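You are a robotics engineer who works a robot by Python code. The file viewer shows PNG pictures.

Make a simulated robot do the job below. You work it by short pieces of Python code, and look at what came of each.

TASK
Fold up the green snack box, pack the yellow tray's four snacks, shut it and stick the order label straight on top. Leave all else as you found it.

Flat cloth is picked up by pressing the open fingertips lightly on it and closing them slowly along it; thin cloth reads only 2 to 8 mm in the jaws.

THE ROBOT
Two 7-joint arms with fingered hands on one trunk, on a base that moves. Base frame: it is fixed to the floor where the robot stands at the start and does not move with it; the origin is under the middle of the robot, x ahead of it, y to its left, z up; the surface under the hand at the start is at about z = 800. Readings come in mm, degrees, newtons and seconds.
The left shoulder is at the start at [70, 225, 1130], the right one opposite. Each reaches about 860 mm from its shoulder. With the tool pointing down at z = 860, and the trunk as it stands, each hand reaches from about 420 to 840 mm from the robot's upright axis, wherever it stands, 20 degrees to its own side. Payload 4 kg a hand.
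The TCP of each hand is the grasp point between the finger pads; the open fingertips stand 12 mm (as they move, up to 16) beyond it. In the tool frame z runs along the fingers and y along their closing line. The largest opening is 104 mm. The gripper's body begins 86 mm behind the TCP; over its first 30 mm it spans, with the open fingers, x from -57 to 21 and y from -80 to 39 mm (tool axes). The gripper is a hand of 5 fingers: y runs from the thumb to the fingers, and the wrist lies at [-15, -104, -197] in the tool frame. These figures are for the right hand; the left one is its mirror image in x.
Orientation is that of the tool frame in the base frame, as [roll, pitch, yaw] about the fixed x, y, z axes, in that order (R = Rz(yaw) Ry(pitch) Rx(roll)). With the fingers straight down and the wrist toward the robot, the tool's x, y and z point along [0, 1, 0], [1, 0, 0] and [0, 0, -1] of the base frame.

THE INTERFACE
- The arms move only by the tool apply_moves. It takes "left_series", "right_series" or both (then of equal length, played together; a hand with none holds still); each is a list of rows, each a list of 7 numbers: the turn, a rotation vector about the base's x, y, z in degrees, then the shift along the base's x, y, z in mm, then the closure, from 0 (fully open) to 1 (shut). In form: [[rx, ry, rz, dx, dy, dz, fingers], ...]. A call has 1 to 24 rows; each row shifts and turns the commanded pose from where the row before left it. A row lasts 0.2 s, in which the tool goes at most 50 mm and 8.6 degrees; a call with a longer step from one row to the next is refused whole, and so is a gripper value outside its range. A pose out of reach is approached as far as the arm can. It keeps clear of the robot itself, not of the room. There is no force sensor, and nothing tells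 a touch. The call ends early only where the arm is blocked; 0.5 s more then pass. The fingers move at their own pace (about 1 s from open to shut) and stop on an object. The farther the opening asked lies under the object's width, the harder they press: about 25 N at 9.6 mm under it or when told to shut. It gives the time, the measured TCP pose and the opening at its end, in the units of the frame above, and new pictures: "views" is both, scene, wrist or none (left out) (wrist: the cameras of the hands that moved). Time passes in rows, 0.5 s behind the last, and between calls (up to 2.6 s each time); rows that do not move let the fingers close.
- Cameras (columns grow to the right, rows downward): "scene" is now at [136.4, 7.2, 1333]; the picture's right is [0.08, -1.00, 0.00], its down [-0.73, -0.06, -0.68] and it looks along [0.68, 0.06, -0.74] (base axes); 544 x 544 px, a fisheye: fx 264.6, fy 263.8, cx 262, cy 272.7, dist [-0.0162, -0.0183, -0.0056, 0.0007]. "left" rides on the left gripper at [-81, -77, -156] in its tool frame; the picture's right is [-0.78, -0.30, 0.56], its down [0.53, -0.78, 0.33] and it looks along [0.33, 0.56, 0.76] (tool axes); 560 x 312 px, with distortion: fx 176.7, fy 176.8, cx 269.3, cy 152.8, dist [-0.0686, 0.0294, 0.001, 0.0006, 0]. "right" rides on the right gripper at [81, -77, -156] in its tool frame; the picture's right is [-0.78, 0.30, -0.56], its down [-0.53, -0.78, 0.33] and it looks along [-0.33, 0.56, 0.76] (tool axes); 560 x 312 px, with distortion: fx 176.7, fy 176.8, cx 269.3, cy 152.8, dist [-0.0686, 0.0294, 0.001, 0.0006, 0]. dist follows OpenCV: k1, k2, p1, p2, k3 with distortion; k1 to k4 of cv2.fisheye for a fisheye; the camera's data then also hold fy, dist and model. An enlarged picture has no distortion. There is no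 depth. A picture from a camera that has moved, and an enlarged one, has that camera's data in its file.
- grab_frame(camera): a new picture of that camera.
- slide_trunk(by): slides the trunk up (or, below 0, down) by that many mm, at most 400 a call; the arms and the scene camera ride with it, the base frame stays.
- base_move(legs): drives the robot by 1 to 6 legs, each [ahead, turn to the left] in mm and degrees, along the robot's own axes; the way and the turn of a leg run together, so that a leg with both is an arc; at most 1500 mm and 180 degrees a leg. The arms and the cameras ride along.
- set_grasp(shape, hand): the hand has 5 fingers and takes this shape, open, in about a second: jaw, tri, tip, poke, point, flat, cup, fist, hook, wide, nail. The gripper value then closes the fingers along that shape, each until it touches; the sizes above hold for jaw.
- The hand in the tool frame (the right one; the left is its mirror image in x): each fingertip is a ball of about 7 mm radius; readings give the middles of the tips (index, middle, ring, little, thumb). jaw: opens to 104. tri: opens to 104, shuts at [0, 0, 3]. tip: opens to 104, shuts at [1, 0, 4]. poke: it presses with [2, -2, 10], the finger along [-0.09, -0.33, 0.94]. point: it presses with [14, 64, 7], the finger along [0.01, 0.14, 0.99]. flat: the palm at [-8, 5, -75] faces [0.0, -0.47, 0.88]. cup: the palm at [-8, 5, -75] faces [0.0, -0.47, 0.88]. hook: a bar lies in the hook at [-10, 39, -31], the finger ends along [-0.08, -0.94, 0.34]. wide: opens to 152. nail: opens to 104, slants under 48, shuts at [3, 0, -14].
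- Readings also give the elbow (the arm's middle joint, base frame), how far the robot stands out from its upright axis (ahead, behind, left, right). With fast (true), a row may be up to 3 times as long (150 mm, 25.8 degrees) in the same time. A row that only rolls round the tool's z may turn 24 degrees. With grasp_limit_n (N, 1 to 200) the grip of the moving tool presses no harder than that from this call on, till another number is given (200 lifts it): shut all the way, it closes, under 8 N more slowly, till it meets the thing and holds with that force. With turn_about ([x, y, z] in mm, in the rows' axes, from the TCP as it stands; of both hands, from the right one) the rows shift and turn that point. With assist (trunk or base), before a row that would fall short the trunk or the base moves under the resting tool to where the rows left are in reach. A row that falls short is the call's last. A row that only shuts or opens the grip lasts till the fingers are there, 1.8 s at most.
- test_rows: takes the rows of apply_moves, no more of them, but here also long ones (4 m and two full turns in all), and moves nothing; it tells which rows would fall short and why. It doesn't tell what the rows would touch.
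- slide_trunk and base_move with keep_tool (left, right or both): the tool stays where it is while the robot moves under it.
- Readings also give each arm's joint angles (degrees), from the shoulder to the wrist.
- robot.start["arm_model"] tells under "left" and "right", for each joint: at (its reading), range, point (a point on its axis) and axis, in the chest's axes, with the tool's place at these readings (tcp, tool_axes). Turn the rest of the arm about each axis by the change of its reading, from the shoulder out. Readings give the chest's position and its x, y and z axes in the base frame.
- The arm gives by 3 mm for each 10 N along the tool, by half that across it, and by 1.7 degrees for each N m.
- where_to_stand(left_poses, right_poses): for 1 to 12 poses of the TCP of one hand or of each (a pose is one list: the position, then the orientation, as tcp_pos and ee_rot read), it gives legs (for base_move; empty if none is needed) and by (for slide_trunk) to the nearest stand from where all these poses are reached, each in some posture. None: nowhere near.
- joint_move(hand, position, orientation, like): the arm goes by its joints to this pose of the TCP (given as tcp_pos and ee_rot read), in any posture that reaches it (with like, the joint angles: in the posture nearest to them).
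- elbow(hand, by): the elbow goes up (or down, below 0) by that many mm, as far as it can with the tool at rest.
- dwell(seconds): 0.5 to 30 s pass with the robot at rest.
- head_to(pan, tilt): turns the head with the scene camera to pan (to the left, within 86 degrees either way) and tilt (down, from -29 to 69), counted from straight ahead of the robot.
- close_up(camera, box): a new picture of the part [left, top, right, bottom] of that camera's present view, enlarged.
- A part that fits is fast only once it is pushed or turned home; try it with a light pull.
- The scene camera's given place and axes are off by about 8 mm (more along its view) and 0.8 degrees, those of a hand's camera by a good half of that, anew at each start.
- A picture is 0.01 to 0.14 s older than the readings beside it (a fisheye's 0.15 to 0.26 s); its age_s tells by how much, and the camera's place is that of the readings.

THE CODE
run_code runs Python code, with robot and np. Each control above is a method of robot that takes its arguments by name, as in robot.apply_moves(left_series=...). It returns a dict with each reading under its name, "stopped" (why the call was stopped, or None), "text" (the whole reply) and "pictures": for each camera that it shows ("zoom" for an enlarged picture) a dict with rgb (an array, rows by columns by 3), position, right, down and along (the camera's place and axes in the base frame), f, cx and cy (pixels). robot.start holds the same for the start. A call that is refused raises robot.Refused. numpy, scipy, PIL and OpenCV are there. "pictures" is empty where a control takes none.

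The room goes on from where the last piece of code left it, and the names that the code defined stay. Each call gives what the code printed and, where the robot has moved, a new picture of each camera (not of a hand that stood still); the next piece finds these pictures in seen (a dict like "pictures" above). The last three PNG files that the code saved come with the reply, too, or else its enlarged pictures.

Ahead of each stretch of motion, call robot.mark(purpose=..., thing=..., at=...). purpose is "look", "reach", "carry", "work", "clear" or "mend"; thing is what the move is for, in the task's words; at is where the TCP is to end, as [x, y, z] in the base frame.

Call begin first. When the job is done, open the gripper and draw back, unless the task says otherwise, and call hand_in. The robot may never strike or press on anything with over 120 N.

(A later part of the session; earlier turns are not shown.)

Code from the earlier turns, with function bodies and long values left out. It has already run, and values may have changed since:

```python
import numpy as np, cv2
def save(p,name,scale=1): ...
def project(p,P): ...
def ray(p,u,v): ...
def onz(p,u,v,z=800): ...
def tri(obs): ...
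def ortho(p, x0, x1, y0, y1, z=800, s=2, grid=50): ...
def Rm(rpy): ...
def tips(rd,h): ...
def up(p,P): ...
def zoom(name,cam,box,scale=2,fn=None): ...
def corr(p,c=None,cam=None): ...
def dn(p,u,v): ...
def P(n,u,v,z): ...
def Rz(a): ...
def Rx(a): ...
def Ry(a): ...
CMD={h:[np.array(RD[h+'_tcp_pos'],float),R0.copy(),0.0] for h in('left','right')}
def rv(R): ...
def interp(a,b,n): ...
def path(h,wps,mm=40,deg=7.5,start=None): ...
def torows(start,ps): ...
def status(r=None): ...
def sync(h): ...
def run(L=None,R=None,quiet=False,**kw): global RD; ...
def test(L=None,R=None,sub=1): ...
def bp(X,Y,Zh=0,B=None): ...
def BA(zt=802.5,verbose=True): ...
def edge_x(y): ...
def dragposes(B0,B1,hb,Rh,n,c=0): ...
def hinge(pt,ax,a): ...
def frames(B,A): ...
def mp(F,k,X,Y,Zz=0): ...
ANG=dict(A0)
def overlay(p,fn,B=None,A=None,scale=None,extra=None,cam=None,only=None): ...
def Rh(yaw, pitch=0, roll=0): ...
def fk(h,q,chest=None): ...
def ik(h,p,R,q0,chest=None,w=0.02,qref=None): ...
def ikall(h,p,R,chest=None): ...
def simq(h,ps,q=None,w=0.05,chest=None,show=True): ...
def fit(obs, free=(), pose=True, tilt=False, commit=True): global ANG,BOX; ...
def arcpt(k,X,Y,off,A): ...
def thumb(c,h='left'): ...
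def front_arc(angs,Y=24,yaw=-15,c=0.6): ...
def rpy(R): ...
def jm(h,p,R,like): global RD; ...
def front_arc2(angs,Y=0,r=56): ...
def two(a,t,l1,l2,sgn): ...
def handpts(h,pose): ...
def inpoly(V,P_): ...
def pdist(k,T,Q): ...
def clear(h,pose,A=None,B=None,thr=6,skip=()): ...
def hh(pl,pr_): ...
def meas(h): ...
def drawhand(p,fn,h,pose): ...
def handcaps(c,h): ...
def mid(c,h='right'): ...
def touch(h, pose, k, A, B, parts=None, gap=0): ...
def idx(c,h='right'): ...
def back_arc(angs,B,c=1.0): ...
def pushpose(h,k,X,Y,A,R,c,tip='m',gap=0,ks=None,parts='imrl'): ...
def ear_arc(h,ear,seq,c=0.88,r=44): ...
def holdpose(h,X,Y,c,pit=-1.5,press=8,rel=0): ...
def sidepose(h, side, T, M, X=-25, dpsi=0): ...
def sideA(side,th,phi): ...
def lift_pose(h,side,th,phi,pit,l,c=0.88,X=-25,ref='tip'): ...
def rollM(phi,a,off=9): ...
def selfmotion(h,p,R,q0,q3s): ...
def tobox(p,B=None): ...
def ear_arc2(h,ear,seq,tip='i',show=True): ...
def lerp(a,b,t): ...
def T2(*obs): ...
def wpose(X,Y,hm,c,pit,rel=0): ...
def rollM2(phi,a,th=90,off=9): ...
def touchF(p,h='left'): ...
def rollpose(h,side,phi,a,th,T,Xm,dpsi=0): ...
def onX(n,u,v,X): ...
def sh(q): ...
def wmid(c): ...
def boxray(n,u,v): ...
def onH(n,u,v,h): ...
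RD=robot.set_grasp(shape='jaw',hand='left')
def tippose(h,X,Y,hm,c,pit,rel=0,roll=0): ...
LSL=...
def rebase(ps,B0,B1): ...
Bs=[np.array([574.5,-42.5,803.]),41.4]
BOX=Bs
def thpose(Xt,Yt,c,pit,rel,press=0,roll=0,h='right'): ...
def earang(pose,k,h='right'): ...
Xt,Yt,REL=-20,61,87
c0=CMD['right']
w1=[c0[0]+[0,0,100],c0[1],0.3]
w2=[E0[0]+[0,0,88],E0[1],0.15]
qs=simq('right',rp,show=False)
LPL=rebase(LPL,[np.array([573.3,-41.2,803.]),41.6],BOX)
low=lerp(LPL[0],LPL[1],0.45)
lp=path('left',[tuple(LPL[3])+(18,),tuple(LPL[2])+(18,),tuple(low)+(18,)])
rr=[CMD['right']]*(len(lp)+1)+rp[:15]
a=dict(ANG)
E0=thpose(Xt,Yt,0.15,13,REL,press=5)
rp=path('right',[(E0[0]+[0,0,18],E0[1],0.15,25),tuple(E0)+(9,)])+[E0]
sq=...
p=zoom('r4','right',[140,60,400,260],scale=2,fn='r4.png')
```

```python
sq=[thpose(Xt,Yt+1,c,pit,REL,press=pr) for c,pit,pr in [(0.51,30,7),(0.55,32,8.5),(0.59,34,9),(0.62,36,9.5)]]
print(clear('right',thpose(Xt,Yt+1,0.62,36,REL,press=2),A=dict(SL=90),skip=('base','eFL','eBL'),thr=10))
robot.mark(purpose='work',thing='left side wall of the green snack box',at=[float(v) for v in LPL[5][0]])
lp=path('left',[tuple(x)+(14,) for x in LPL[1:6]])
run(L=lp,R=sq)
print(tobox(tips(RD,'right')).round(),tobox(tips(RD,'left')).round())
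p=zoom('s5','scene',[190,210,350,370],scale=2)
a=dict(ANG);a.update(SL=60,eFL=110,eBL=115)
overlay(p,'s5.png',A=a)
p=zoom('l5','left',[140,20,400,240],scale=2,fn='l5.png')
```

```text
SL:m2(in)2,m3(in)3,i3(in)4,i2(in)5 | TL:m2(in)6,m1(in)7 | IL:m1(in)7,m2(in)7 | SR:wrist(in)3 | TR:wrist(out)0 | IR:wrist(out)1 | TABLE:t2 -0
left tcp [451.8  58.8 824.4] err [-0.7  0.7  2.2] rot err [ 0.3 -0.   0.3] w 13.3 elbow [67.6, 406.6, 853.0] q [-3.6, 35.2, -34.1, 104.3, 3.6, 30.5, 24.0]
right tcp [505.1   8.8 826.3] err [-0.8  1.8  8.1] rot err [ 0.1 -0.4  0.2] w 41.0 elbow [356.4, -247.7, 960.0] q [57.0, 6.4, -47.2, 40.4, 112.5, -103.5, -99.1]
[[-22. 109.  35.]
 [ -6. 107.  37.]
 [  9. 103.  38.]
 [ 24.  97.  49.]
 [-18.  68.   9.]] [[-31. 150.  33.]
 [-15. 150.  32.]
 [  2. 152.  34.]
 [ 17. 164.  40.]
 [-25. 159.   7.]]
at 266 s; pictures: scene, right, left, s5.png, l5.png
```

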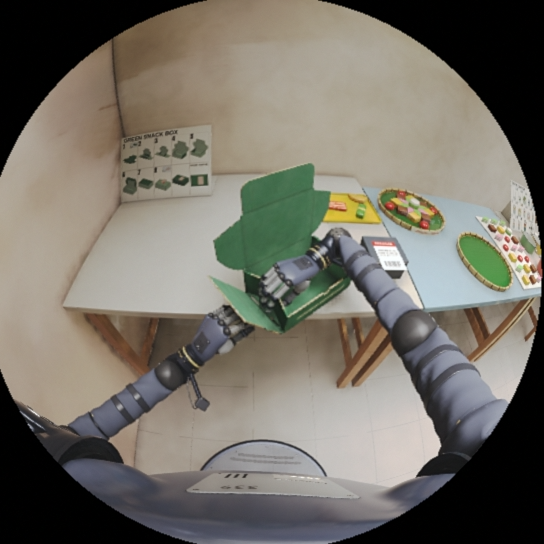

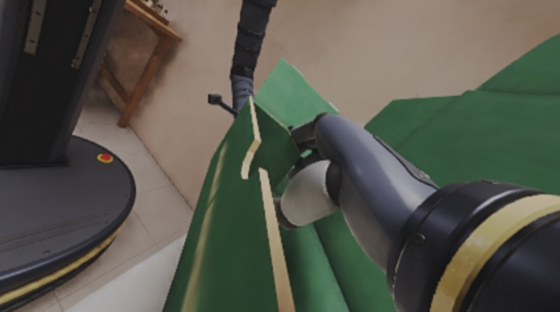

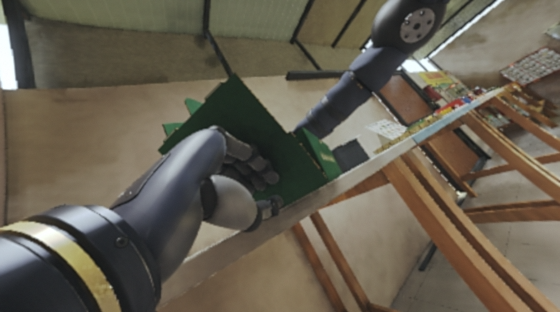

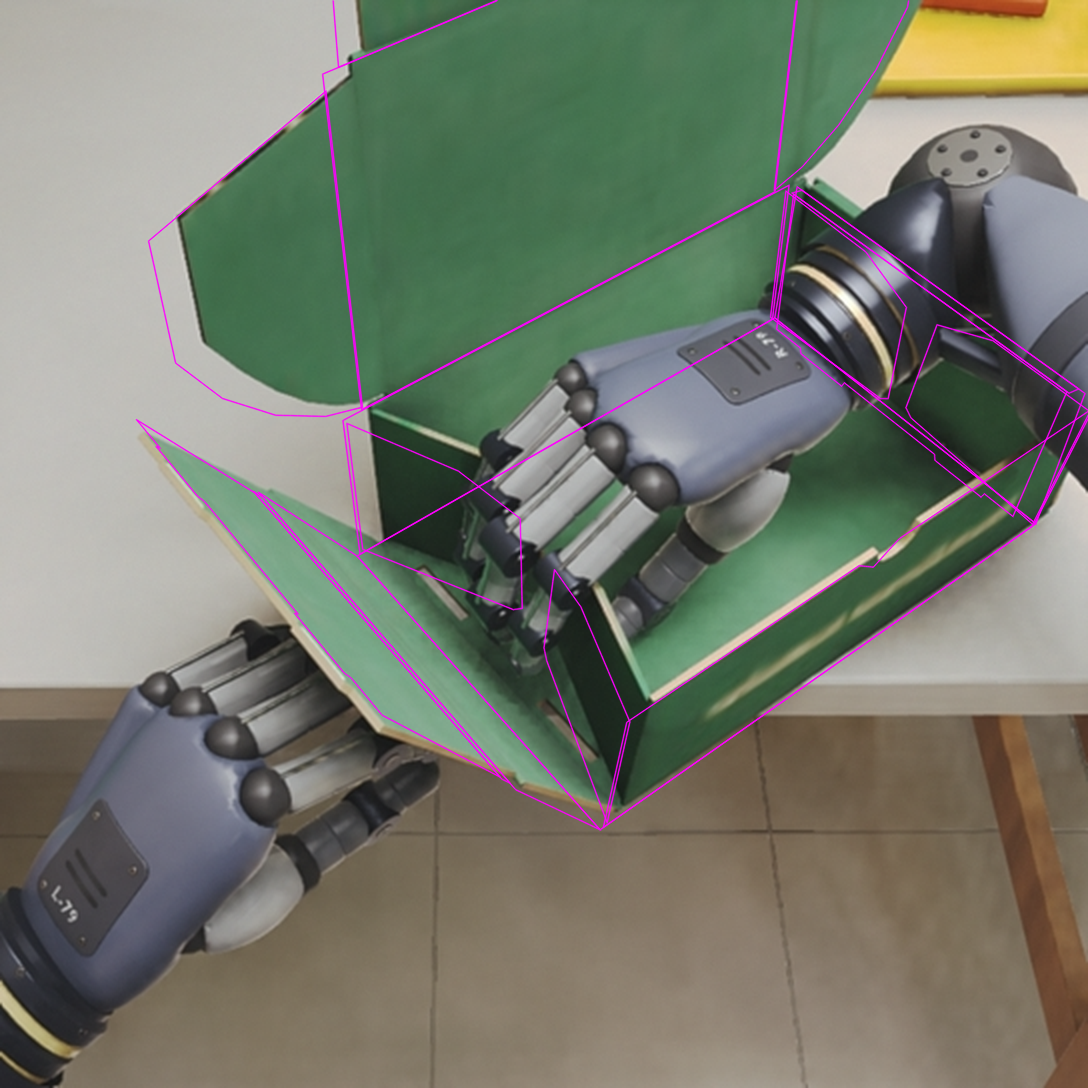

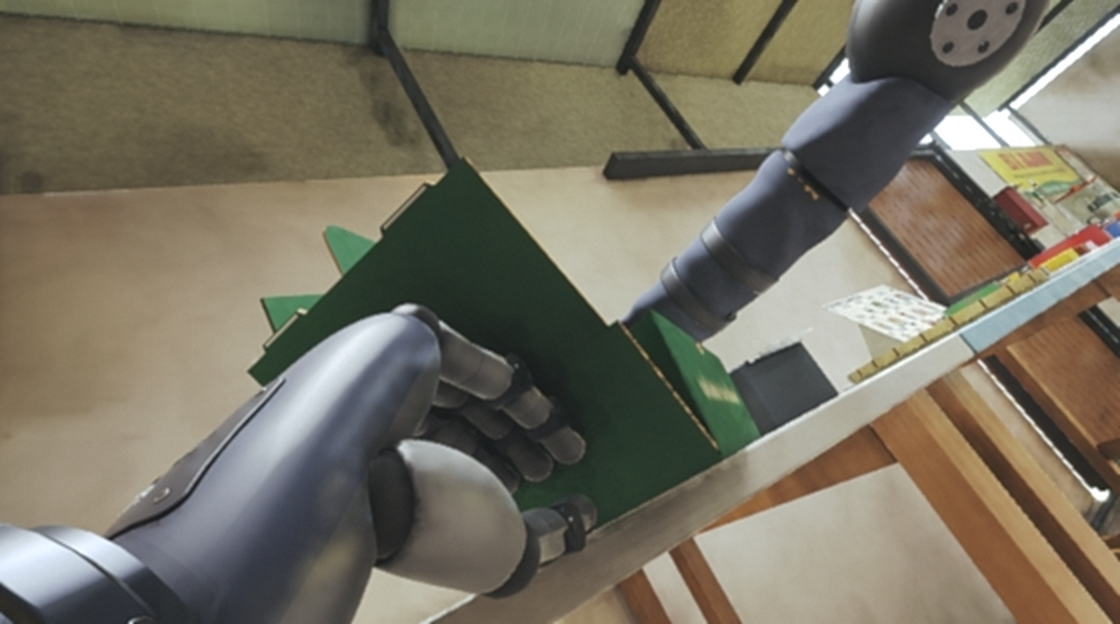

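```python
obs=[('s5',617,806,'base',-78,117.5),('s5',522,782,'SL',-78,195.5),('s5',270,491,'SL',78,195.5),('s5',382,728,'IL',-70.5,279.5),('s5',142,433,'IL',70.5,279.5),
('s5',649,697,'F',-154.3,116),('s5',372,410,'B',155.5,116),('s5',814,180,'B',155.5,-116),('s5',384,540,'base',78,117.5),('s5',179,217,'dL',272,176),('s5',204,343,'dL',220,176),('s5',350,57,'lid',304.5,107.5),('s5',875,553,'F',-154.3,10)]
B,A=fit(obs,free=['F','B','SL','lid'],tilt=True,commit=False)
B,A=fit(obs,free=['F','B','SL','lid'],commit=True)
cur=lambda h:[np.array(RD[h+'_tcp_pos'],float),Rm(RD[h+'_ee_rot']),CMD[h][2]]
for s in [60,70,75,80,85]: print(s,clear('right',cur('right'),A=dict(SL=s),skip=('base','eFL','eBL'),thr=6))
```

```text
box [585.7 -50.8 798.2] [40.8  0.2 -0.3] {'F': np.float64(86.0), 'B': np.float64(89.0), 'SL': np.float64(54.7), 'lid': np.float64(-4.7)} res [1.3 0.7 1.8 1.3 0.3 1.3 0.9 0.9 1.5 0.7 1.2 0.8 0.8]
box [582.  -51.3 803. ] [40.9] {'F': np.float64(86.5), 'B': np.float64(89.4), 'SL': np.float64(55.0), 'lid': np.float64(-3.9)} res [2.5 1.2 1.5 1.6 1.4 1.1 0.7 0.9 1.6 1.1 0.9 0.7 2.1]
60 TR:wrist(out)4 | IR:wrist(out)5 | TABLE:t2 1
70 SL:i3(in)3,m3(in)3 | TR:wrist(out)4 | IR:wrist(out)5 | TABLE:t2 1
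75 SL:i3(in)-0,m3(in)0,r3(in)3,m2(in)3 | TR:wrist(out)4 | IR:wrist(out)5 | TABLE:t2 1
80 SL:i3(in)-3,m3(in)-3,m2(in)-1,r3(in)0 | TL:m2(in)6 | TR:wrist(out)4 | IR:wrist(out)5 | TABLE:t2 1
85 SL:m2(in)-6,i3(in)-6,m3(in)-6,i2(in)-4 | TL:m2(in)-1,m1(in)0,i2(in)4,r2(in)6 | IL:m1(in)0,m2(in)1,i1(in)6 | TR:wrist(out)4 | IR:wrist(out)5 | TABLE:t2 1
at 266 s; pictures: none, as the robot has not moved
```

```python
LPL=rebase(LPL,Bs,BOX);Bs=BOX
c0=CMD['right'];rh=[c0[0]+[0,0,-3.5],c0[1],c0[2]]
top=lerp(LPL[6],LPL[7],0.55)
lp=path('left',[tuple(LPL[6])+(9,),tuple(top)+(8,)])
run(L=[CMD['left']]+lp,R=[rh])
p=zoom('s6','scene',[190,210,350,370],scale=2)
a=dict(ANG);a.update(SL=75,eFL=110,eBL=115)
overlay(p,'s6.png',A=a)
print(tobox(tips(RD,'right')).round(),tobox(tips(RD,'left')).round())
```

```text
left tcp [465.3  44.2 846.3] err [-0.9 -0.2  1.9] rot err [ 0.1 -0.   0.1] w 13.5 elbow [90.5, 411.8, 858.3] q [0.6, 36.5, -35.9, 109.0, 3.7, 20.9, 26.4]
right tcp [505.9   7.4 822.4] err [-0.   0.4  7.7] rot err [ 0.2 -0.4 -0.1] w 33.5 elbow [356.3, -244.7, 960.2] q [57.0, 6.2, -47.3, 39.2, 112.3, -103.7, -100.0]
[[-25. 118.  31.]
 [ -8. 115.  30.]
 [  8. 109.  32.]
 [ 24. 107.  45.]
 [-21.  82.   9.]] [[-32. 141.  54.]
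 [-15. 140.  54.]
 [  1. 143.  56.]
 [ 16. 154.  62.]
 [-26. 151.  29.]]
at 267 s; pictures: scene, right, left, s6.png
```

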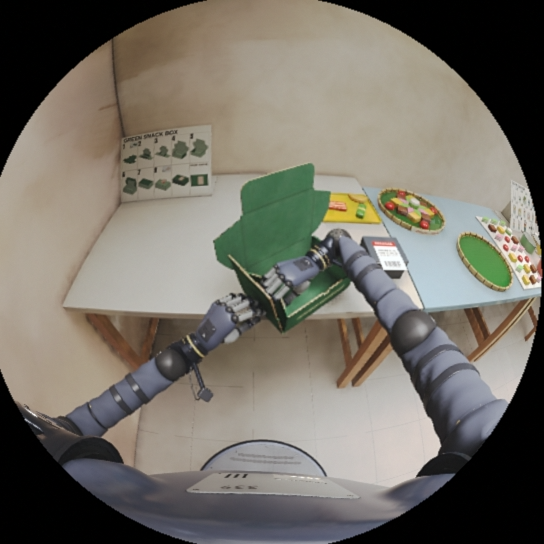

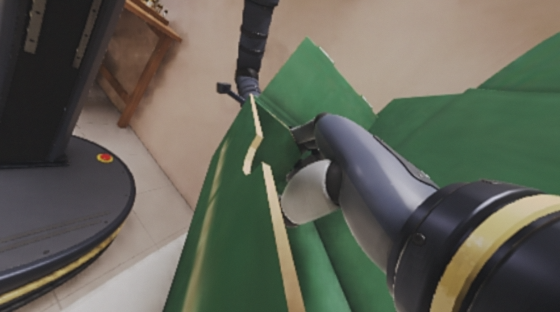

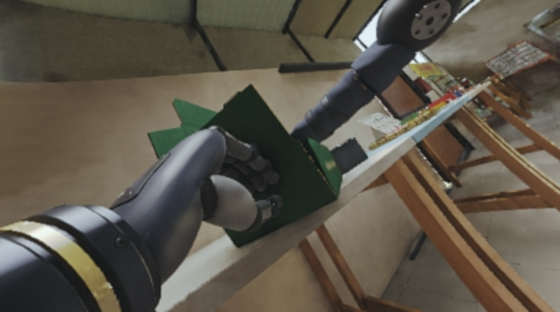

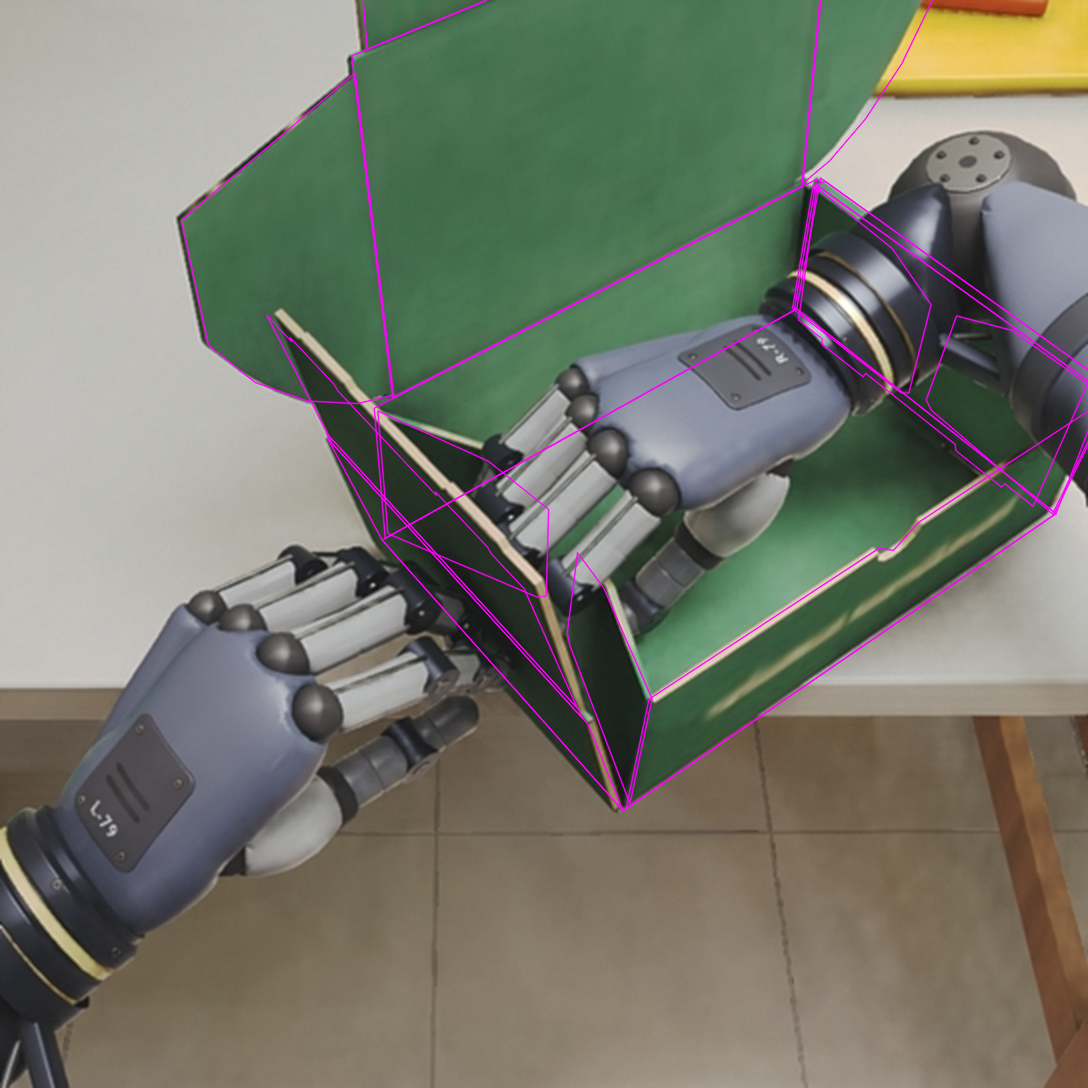

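```python
for i in [3,4,5]: print(i,LSL[i],clear('left',LPL[i],A=dict(SL=LSL[i][0]+5),skip=('SL','TL','IL'),thr=15))
bk=lerp(LPL[3],LPL[4],0.1)
lp=path('left',[tuple(LPL[7])+(8,),tuple(LPL[6])+(15,),tuple(LPL[5])+(18,),tuple(LPL[4])+(18,),tuple(bk)+(18,)])
run(L=lp)
p=zoom('s7','scene',[190,210,350,370],scale=2)
a=dict(ANG);a.update(SL=40,eFL=110,eBL=115)
overlay(p,'s7.png',A=a)
p=zoom('l7','left',[140,20,400,240],scale=2,fn='l7.png')
```

```text
3 (35, 0, 74, 70, 'pip') eFL:m3(out)12,m2(out)14
4 (48, 0, 73, 73, 'pip') eBL:r3(out)7,m3(out)15 | eFL:m3(out)-0,i3(out)5,m2(out)7,r3(out)9 | TABLE:l3 6
5 (60, 8, 72, 42, 'tip') eBL:r3(out)10 | eFL:m3(out)2,i3(out)8,m2(out)9,r3(out)10
left tcp [461.   52.9 785.2] err [ 0.3 -0.8  1.7] rot err [ 0.2 -0.1  0.1] w 13.4 elbow [79.8, 384.7, 839.9] q [-1.1, 31.1, -36.4, 93.6, 2.3, 39.2, 23.0]
right tcp [505.8   7.5 822.3] err [-0.1  0.5  7.6] rot err [ 0.2 -0.4 -0.1] w 33.6 elbow [356.3, -244.7, 960.2] q [57.0, 6.2, -47.3, 39.3, 112.3, -103.6, -99.9]
at 269 s; pictures: scene, left, s7.png, l7.png
```

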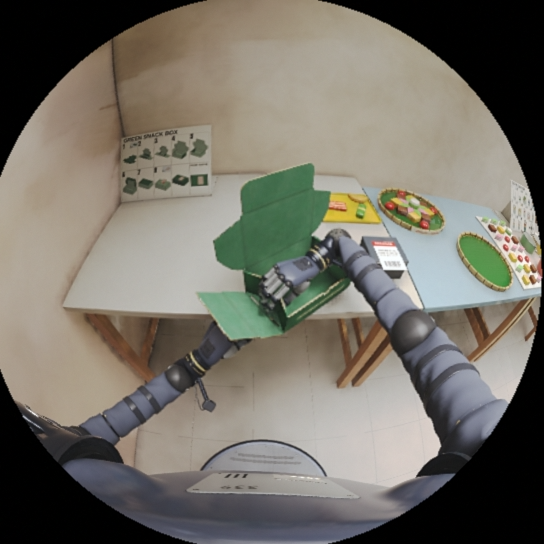

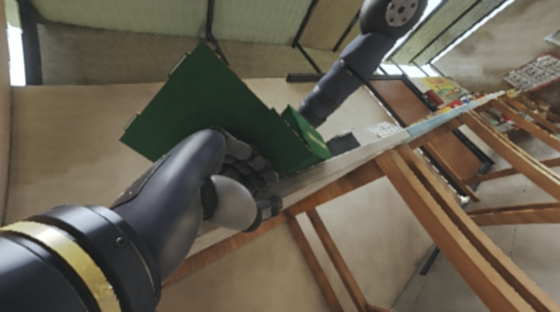

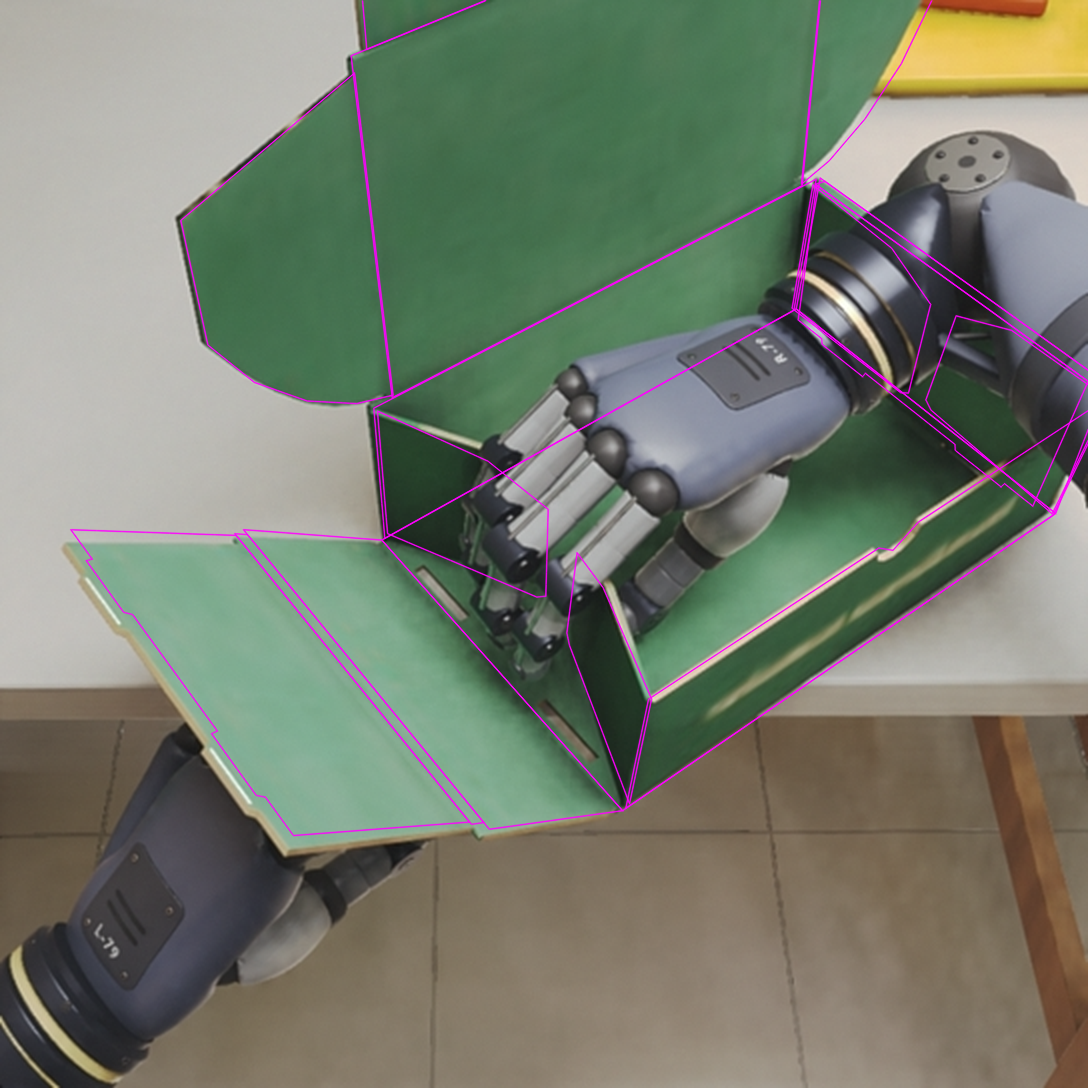

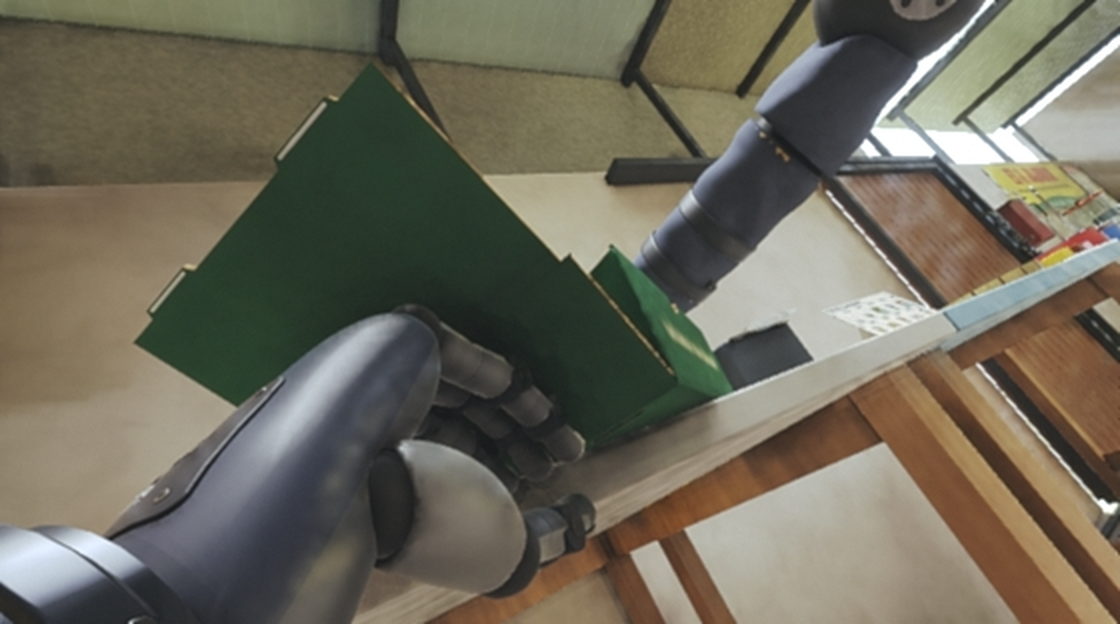

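```python
ANG.update(SL=38,eFL=80,eBL=86)
def mkroll():
    out=[];info=[]
    out.append(sidepose('left','L',(-20,50),(-6,84),X=-33));info.append((15,89))
    for phi,a,th,T in [(32,25,87,(-14,46)),(50,33,87,(-12,45)),(70,35,88,(-13,46)),(85,35,88,(-13,46)),(102,35.5,88.5,(-12,46)),(118,36,89,(-11,45)),(135,38.5,88,(-11.5,44)),(150,39,89,(-10,42)),(163,39.5,90,(-9,40.5)),(174,40,90,(-9,39)),(180,40,90,(-9,38.5))]:
        out.append(rollpose('left','L',phi,a,th,T,XM));info.append((phi,th))
    return out,info
XM=-14
RL,RI=mkroll()
H=holdpose('right',-17,-40,0.3,press=11)
Hc=[H[0]+[0,0,11],H[1],H[2]]
print('H',H[0].round(1))
qs=simq('left',LPL[4:]+RL,show=False)
for x,(phi,th),q in zip(RL,RI,qs[5:]):
    A=sideA('L',th,phi);A.update(eFL=90,eBL=90)
    print(phi,tobox(x[0]).round(),round(x[2],2),np.round(rpy(x[1])),q.round(),fk('left',q)[2][3].round(),hh(x,Hc),'|',clear('left',x,A=A,thr=3),'|| R:',clear('right',Hc,A=A,skip=('base',),thr=8))
```

```text
H [ 555.4 -112.7  804.1]
15 [-33. 133.  68.] 0.78 [110.   0.  41.] [  3.  35. -36. 112.   4.  17.  27.] [ 98. 404. 852.] i2-cam 116 | SL:m3(out)-1,i3(out)-1,r3(out)3 | TL:m3(out)-4,i3(out)-3,r3(out)-0 | IL:m3(out)-3,i3(out)-3,r3(out)-0 || R: F:t0(out)-1 | TABLE:m3 2
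32 [-25. 127.  79.] 0.5 [103.  -0.  41.] [  3.  31. -35. 106.   4.  27.  25.] [101. 385. 841.] i3-cam 108 | SL:t2(out)2 | IL:m3(out)0,i3(out)0 || R: F:t0(out)-1 | TABLE:m3 2
50 [-25. 118.  80.] 0.43 [112.  -0.  41.] [  7.  35. -38. 112.   5.  13.  28.] [118. 404. 855.] i2-cam 100 | SL:t2(out)0 | IL:m3(out)0,i3(out)0 || R: F:t0(out)-1 | TABLE:m3 2
70 [-25. 112.  77.] 0.43 [125.  -0.  41.] [ 17.  41. -46. 118.  10.  -6.  31.] [156. 430. 885.] i3-palm 88 | SL:t2(out)2 | IL:m3(out)0,i3(out)0 || R: F:t0(out)-1 | TABLE:m3 2
85 [-25. 109.  73.] 0.47 [133.   0.  41.] [ 24.  43. -51. 120.  15. -16.  31.] [183. 440. 905.] i3-palm 83 | SL:t2(out)2 | IL:m3(out)0,i3(out)0 || R: F:t0(out)-1 | TABLE:m3 2
102 [-25. 106.  68.] 0.52 [142.   0.  41.] [ 33.  44. -57. 121.  23. -27.  29.] [214. 442. 927.] i3-palm 80 | SL:t2(out)2 | IL:m3(out)0,i3(out)0 || R: F:t0(out)-1 | TABLE:m3 2
118 [-25. 104.  62.] 0.57 [150.   0.  41.] [ 40.  43. -60. 121.  31. -36.  28.] [239. 437. 942.] m2-i1 76 | SL:t2(out)1 | IL:m3(out)0,i3(out)0 || R: F:t0(out)-1 | TABLE:m3 2
135 [-25. 106.  55.] 0.64 [159.   0.  41.] [ 47.  41. -63. 119.  38. -47.  26.] [266. 426. 956.] m1-palm 73 | SL:t2(out)1 | IL:m3(out)0,i3(out)0,r3(out)3 || R: F:t0(out)-1 | TABLE:m3 2
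150 [-25. 107.  50.] 0.72 [166.   0.  41.] [ 51.  38. -65. 117.  43. -55.  25.] [284. 414. 965.] m1-i1 68 | SL:t2(out)0 | IL:m3(out)0,i3(out)0,r3(out)2 || R: F:t0(out)-1 | TABLE:m3 2
163 [-25. 109.  45.] 0.79 [173.   0.  41.] [ 54.  36. -66. 115.  48. -61.  24.] [299. 403. 973.] m1-i1 68 | eFL:t2(out)3 | SL:t2(out)-0 | IL:m3(out)0,i3(out)0,r3(out)2,l3(out)3 || R: F:t0(out)-1 | TABLE:m3 2
174 [-25. 112.  42.] 0.86 [176.   0.  41.] [ 56.  35. -67. 114.  50. -64.  23.] [307. 397. 978.] m1-i1 70 | eFL:t2(out)3 | SL:t2(out)-0 | IL:m3(out)0,i3(out)0,l3(out)1,r3(out)1 || R: F:t0(out)-1 | TABLE:m3 2
180 [-25. 114.  41.] 0.9 [178.   0.  41.] [ 57.  34. -67. 113.  51. -66.  23.] [310. 394. 980.] m1-i1 73 | eFL:t2(out)3 | SL:t2(out)-0 | IL:l3(out)-0,i3(out)0,m3(out)0,r3(out)1 || R: F:t0(out)-1 | TABLE:m3 2
at 269 s; pictures: none, as the robot has not moved
```

```python
Xt2,Yt2=-21,75
o=[thpose(Xt2,Yt2,c,pit,REL,press=pr) for c,pit,pr in [(0.54,34,9),(0.46,31,6),(0.38,29,4),(0.31,27,2)]]
print(clear('right',thpose(Xt2,Yt2,0.31,27,REL),A=dict(SL=40,eFL=79,eBL=85),skip=('base',),thr=10))
H=holdpose('right',-15,-38,0.3,press=11)
w1=[o[-1][0]+[0,0,70],o[-1][1],0.3]
w2=[H[0]+[0,0,105],H[1],0.3]
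mid1=lerp(w1,w2,0.35);mid1[0][2]=w2[0][2]+3
rp=o+path('right',[tuple(w1)+(25,),tuple(mid1),tuple(w2),(H[0]+[0,0,20],H[1],0.3,30),tuple(H)+(10,)],deg=8.4,start=o[-1])
for i,x in enumerate(rp):
    s=clear('right',x,A=dict(SL=40,eFL=79,eBL=85),skip=('base',),thr=5)
    if s and i>3: print(i,s)
robot.mark(purpose='reach',thing='base of the green snack box, to hold it',at=[float(v) for v in H[0]])
run(R=rp[:-5])
p=zoom('s8','scene',[190,210,350,370],scale=2)
overlay(p,'s8.png')
```

```text
eBL:l2(out)6,l3(out)8 | SL:i3(in)5,m3(in)5,r3(in)9 | TABLE:t2 2
21 F:t0(out)4
22 F:t0(out)-3 | TABLE:m3 2
23 F:t0(out)-7 | TABLE:m3 -8
left tcp [461.1  53.3 784.3] err [ 0.4 -0.4  0.8] rot err [0.2 0.1 0.2] w 13.0 elbow [79.6, 385.0, 842.5] q [-1.1, 31.1, -36.4, 93.6, 2.3, 39.1, 23.1]
right tcp [ 555.5 -110.8  910.2] err [-0.1 -1.   1.1] rot err [ 0.1 -0.3 -0.2] w 73.0 elbow [312.1, -423.5, 1019.4] q [62.9, 39.9, -57.8, 104.9, 63.3, -73.6, 15.6]
at 273 s; pictures: scene, right, s8.png
```

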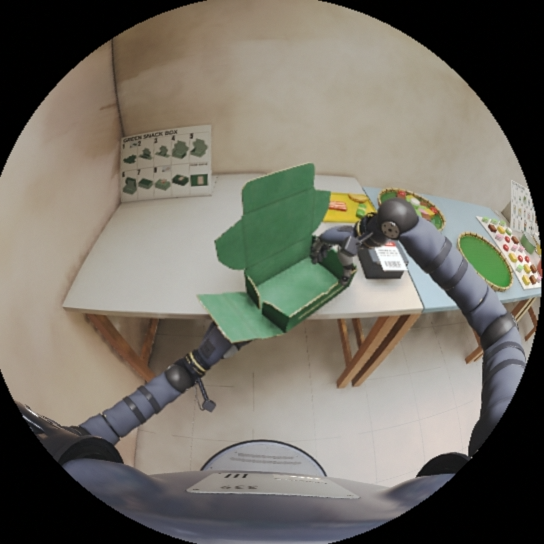

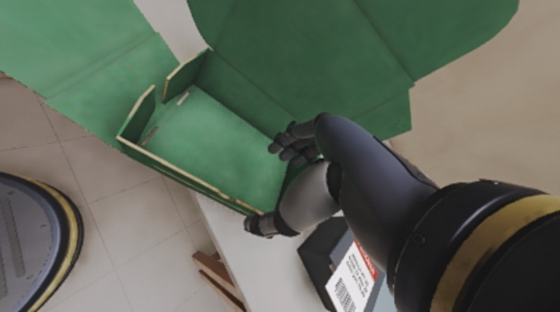

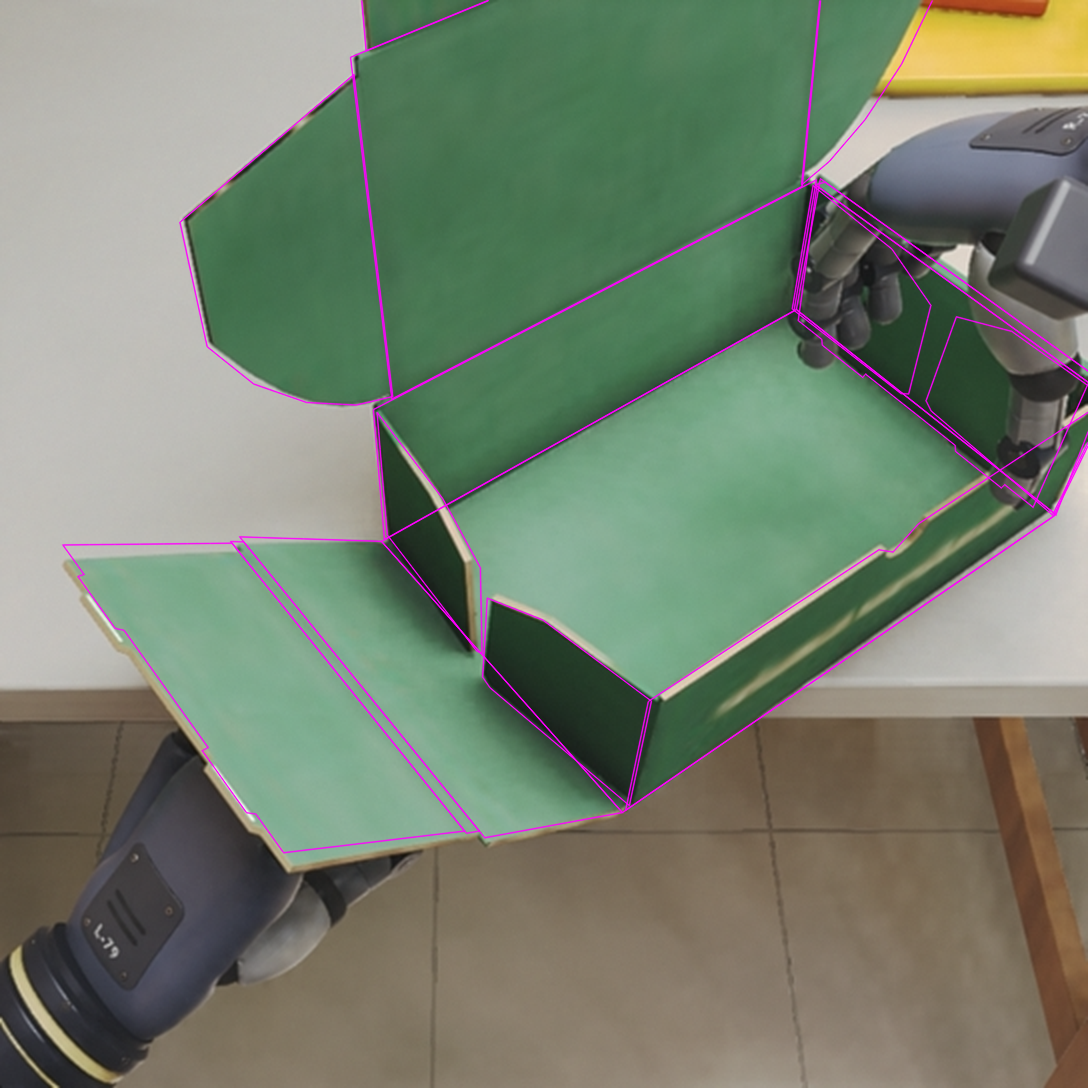

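```python
BOX=[BOX[0]+Rz(BOX[1])@[0,-1,0],BOX[1]];LPL=rebase(LPL,Bs,BOX);Bs=BOX
H=holdpose('right',-16,-38,0.3,press=11)
rp=path('right',[(H[0]+[0,0,20],H[1],0.3,30),tuple(H)+(10,)])
run(R=rp,quiet=True)
robot.mark(purpose='work',thing='left side wall of the green snack box',at=[float(v) for v in LPL[8][0]])
lp=path('left',[tuple(x)+(13,) for x in LPL[4:9]])
run(L=lp)
p=zoom('s9','scene',[190,210,350,370],scale=2)
a=dict(ANG);a.update(SL=88,eFL=90,eBL=90)
overlay(p,'s9.png',A=a)
p=zoom('r9','right',[80,0,320,160],scale=2);overlay(p,'r9.png',A=a)
```

```text
left tcp [473.1  34.5 859.2] err [-1.3 -0.4  2.6] rot err [-0.  -0.3  0.3] w 13.5 elbow [103.4, 417.7, 864.7] q [4.3, 37.8, -37.9, 112.8, 4.1, 11.8, 28.2]
right tcp [ 556.8 -111.1  814.9] err [ 1.3  0.2 10.8] rot err [ 0.9 -1.8 -0.1] w 72.4 elbow [283.2, -423.6, 975.3] q [52.3, 40.1, -60.8, 101.7, 54.6, -61.4, 13.1]
at 277 s; pictures: scene, right, left, s9.png, r9.png
```

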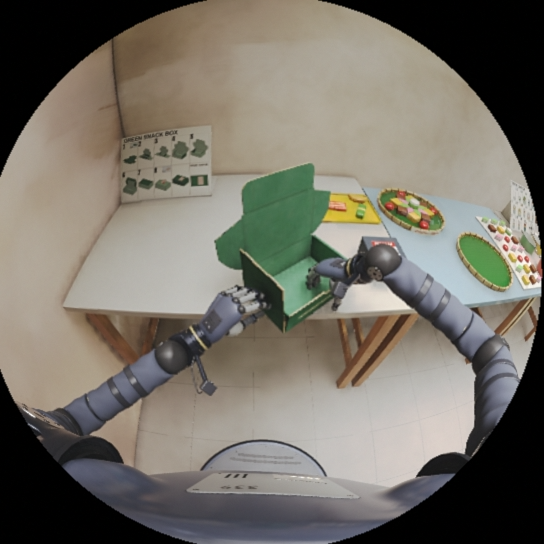

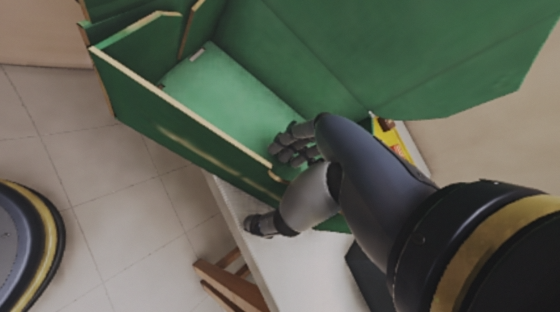

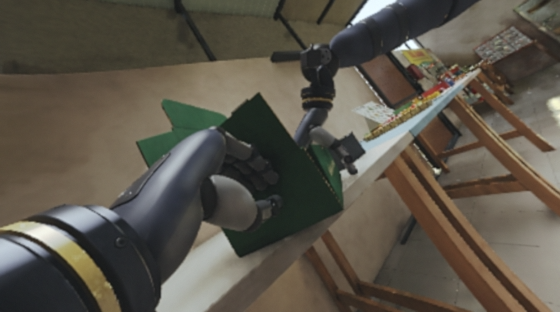

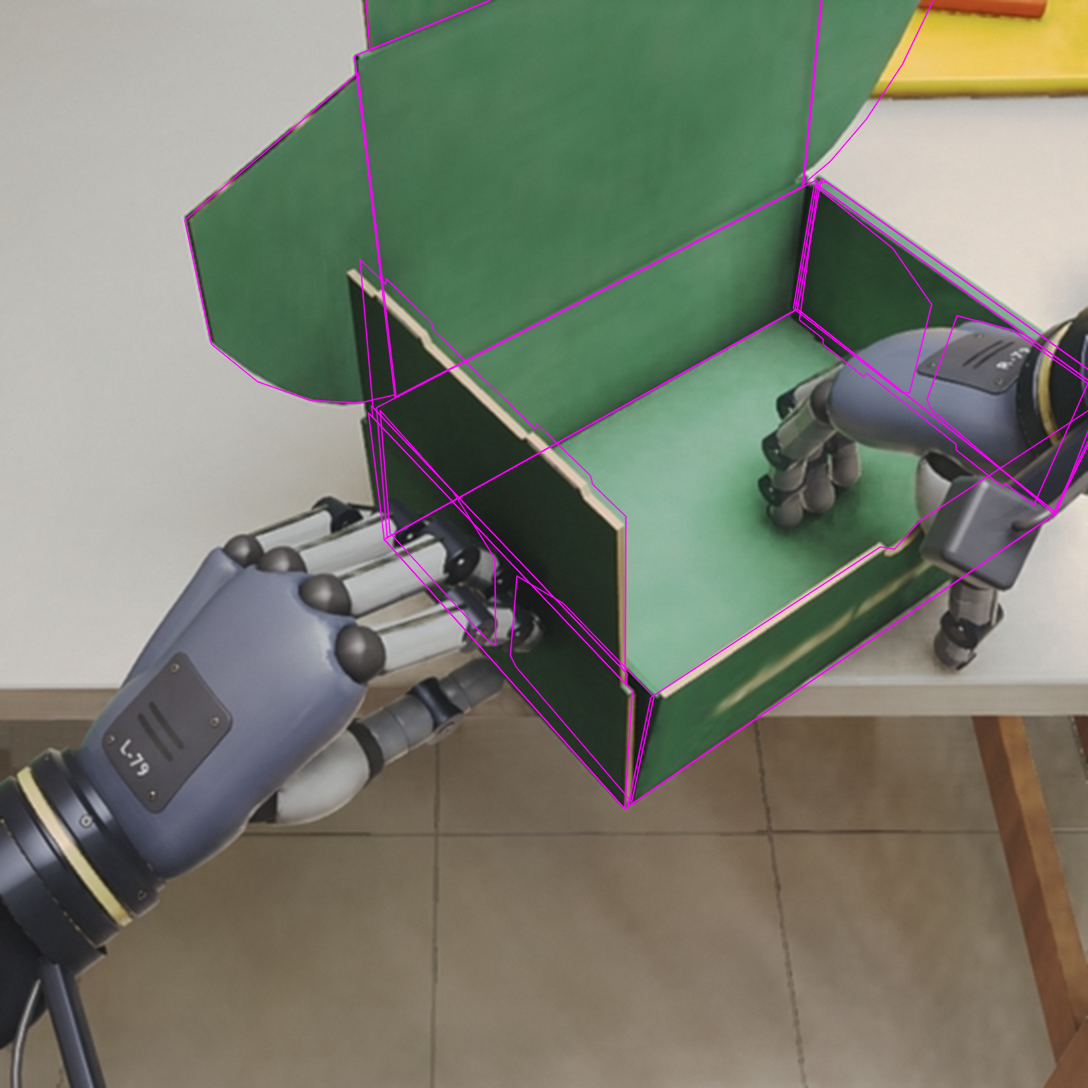

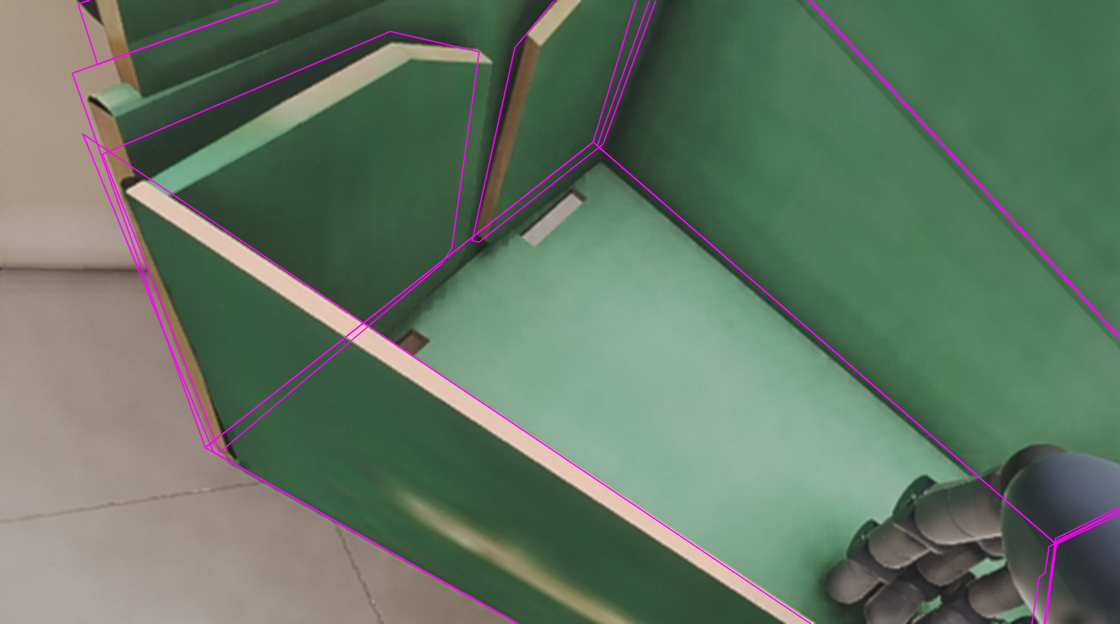

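```python
ANG.update(SL=88,eFL=90,eBL=90,F=87)
XM=-15
RL,RI=mkroll()
robot.mark(purpose='work',thing='left inner wall of the green snack box',at=[float(v) for v in RL[-1][0]])
lp=path('left',[tuple(x)+(9,) for x in RL[:6]],deg=6)
print(len(lp))
run(L=lp)
print(tobox(tips(RD,'left')).round(), rollM2(102,35.5,88.5))
p=zoom('s10','scene',[190,210,350,370],scale=2)
a=dict(ANG);a.update(sideA('L',88,102))
overlay(p,'s10.png',A=a)
p=zoom('r10','right',[60,0,300,160],scale=2);overlay(p,'r10.png',A=a)
```

```text
13
left tcp [493.7  11.  873.6] err [-0.2  0.1  2.8] rot err [ 0.2 -0.2  0.2] w 49.0 elbow [220.9, 445.4, 935.2] q [35.3, 44.6, -59.2, 121.4, 20.3, -27.2, 33.3]
right tcp [ 556.  -111.5  815. ] err [ 0.5 -0.2 10.9] rot err [ 0.9 -1.8 -0.2] w 73.1 elbow [283.2, -423.6, 975.3] q [52.3, 40.1, -60.8, 101.8, 54.6, -61.5, 13.1]
[[-31.  77.  88.]
 [-15.  75.  90.]
 [  1.  82.  89.]
 [ 17.  89. 100.]
 [-27. 125.  52.]] [39.44650576 84.57461668]
at 280 s; pictures: scene, left, s10.png, r10.png
```

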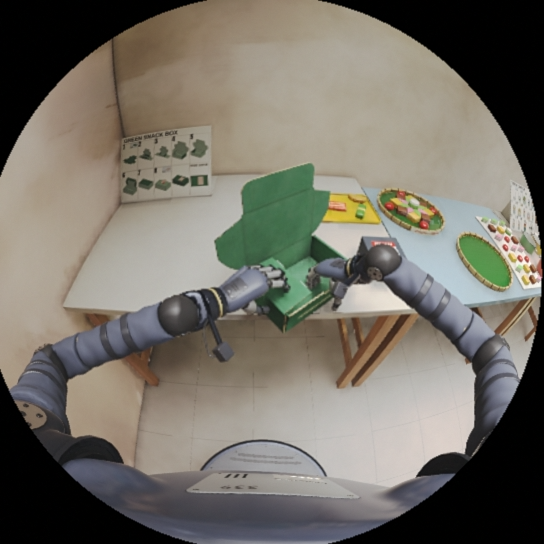

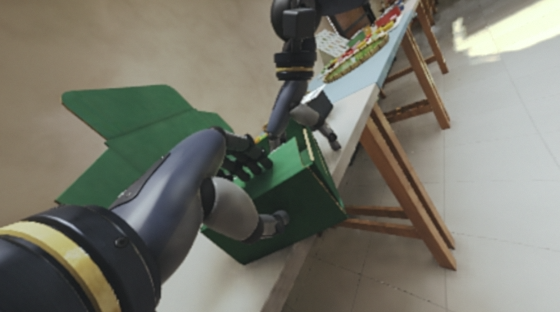

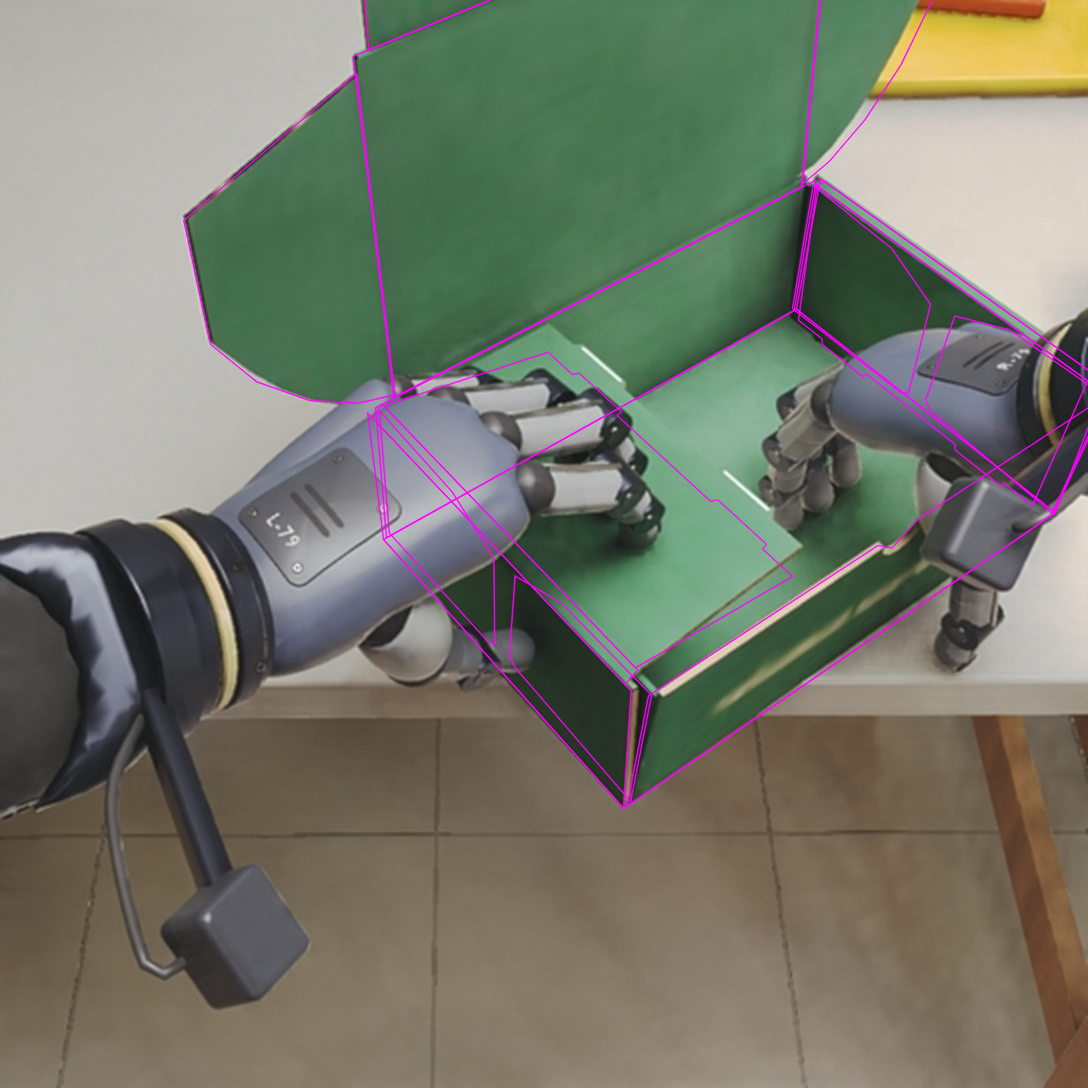

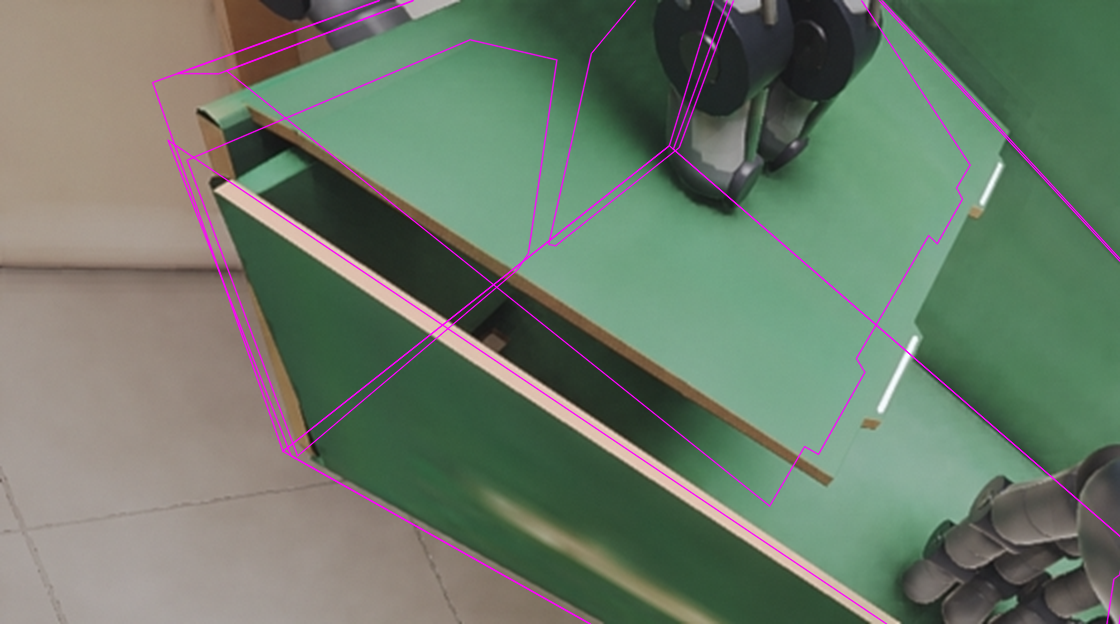

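```python
RL2=[[x[0]+[0,0,-2],x[1],x[2]] for x in RL]
lp=path('left',[tuple(x)+(9,) for x in RL2[6:9]],deg=5)
run(L=lp)
print(tobox(tips(RD,'left')).round(), rollM2(150,39,89))
p=zoom('s11','scene',[190,210,350,370],scale=2)
a=dict(ANG);a.update(sideA('L',89,150))
overlay(p,'s11.png',A=a)
p=zoom('r11','right',[60,0,300,160],scale=2);overlay(p,'r11.png',A=a)
```

```text
left tcp [490.4  11.  854. ] err [-2.7 -0.8  3.4] rot err [-0.1 -0.1  0. ] w 36.1 elbow [295.3, 420.1, 979.3] q [54.2, 39.0, -69.0, 117.5, 42.9, -52.9, 27.8]
right tcp [ 555.6 -112.5  813.4] err [ 0.1 -1.2  9.3] rot err [ 0.9 -1.8 -0.2] w 73.1 elbow [285.1, -423.2, 975.2] q [52.3, 40.1, -60.8, 101.8, 54.6, -61.5, 13.2]
[[-35.  83.  54.]
 [-18.  81.  54.]
 [ -1.  84.  57.]
 [ 15.  87.  70.]
 [-30. 127.  44.]] [32.68790395 50.98558098]
at 282 s; pictures: scene, left, s11.png, r11.png
```

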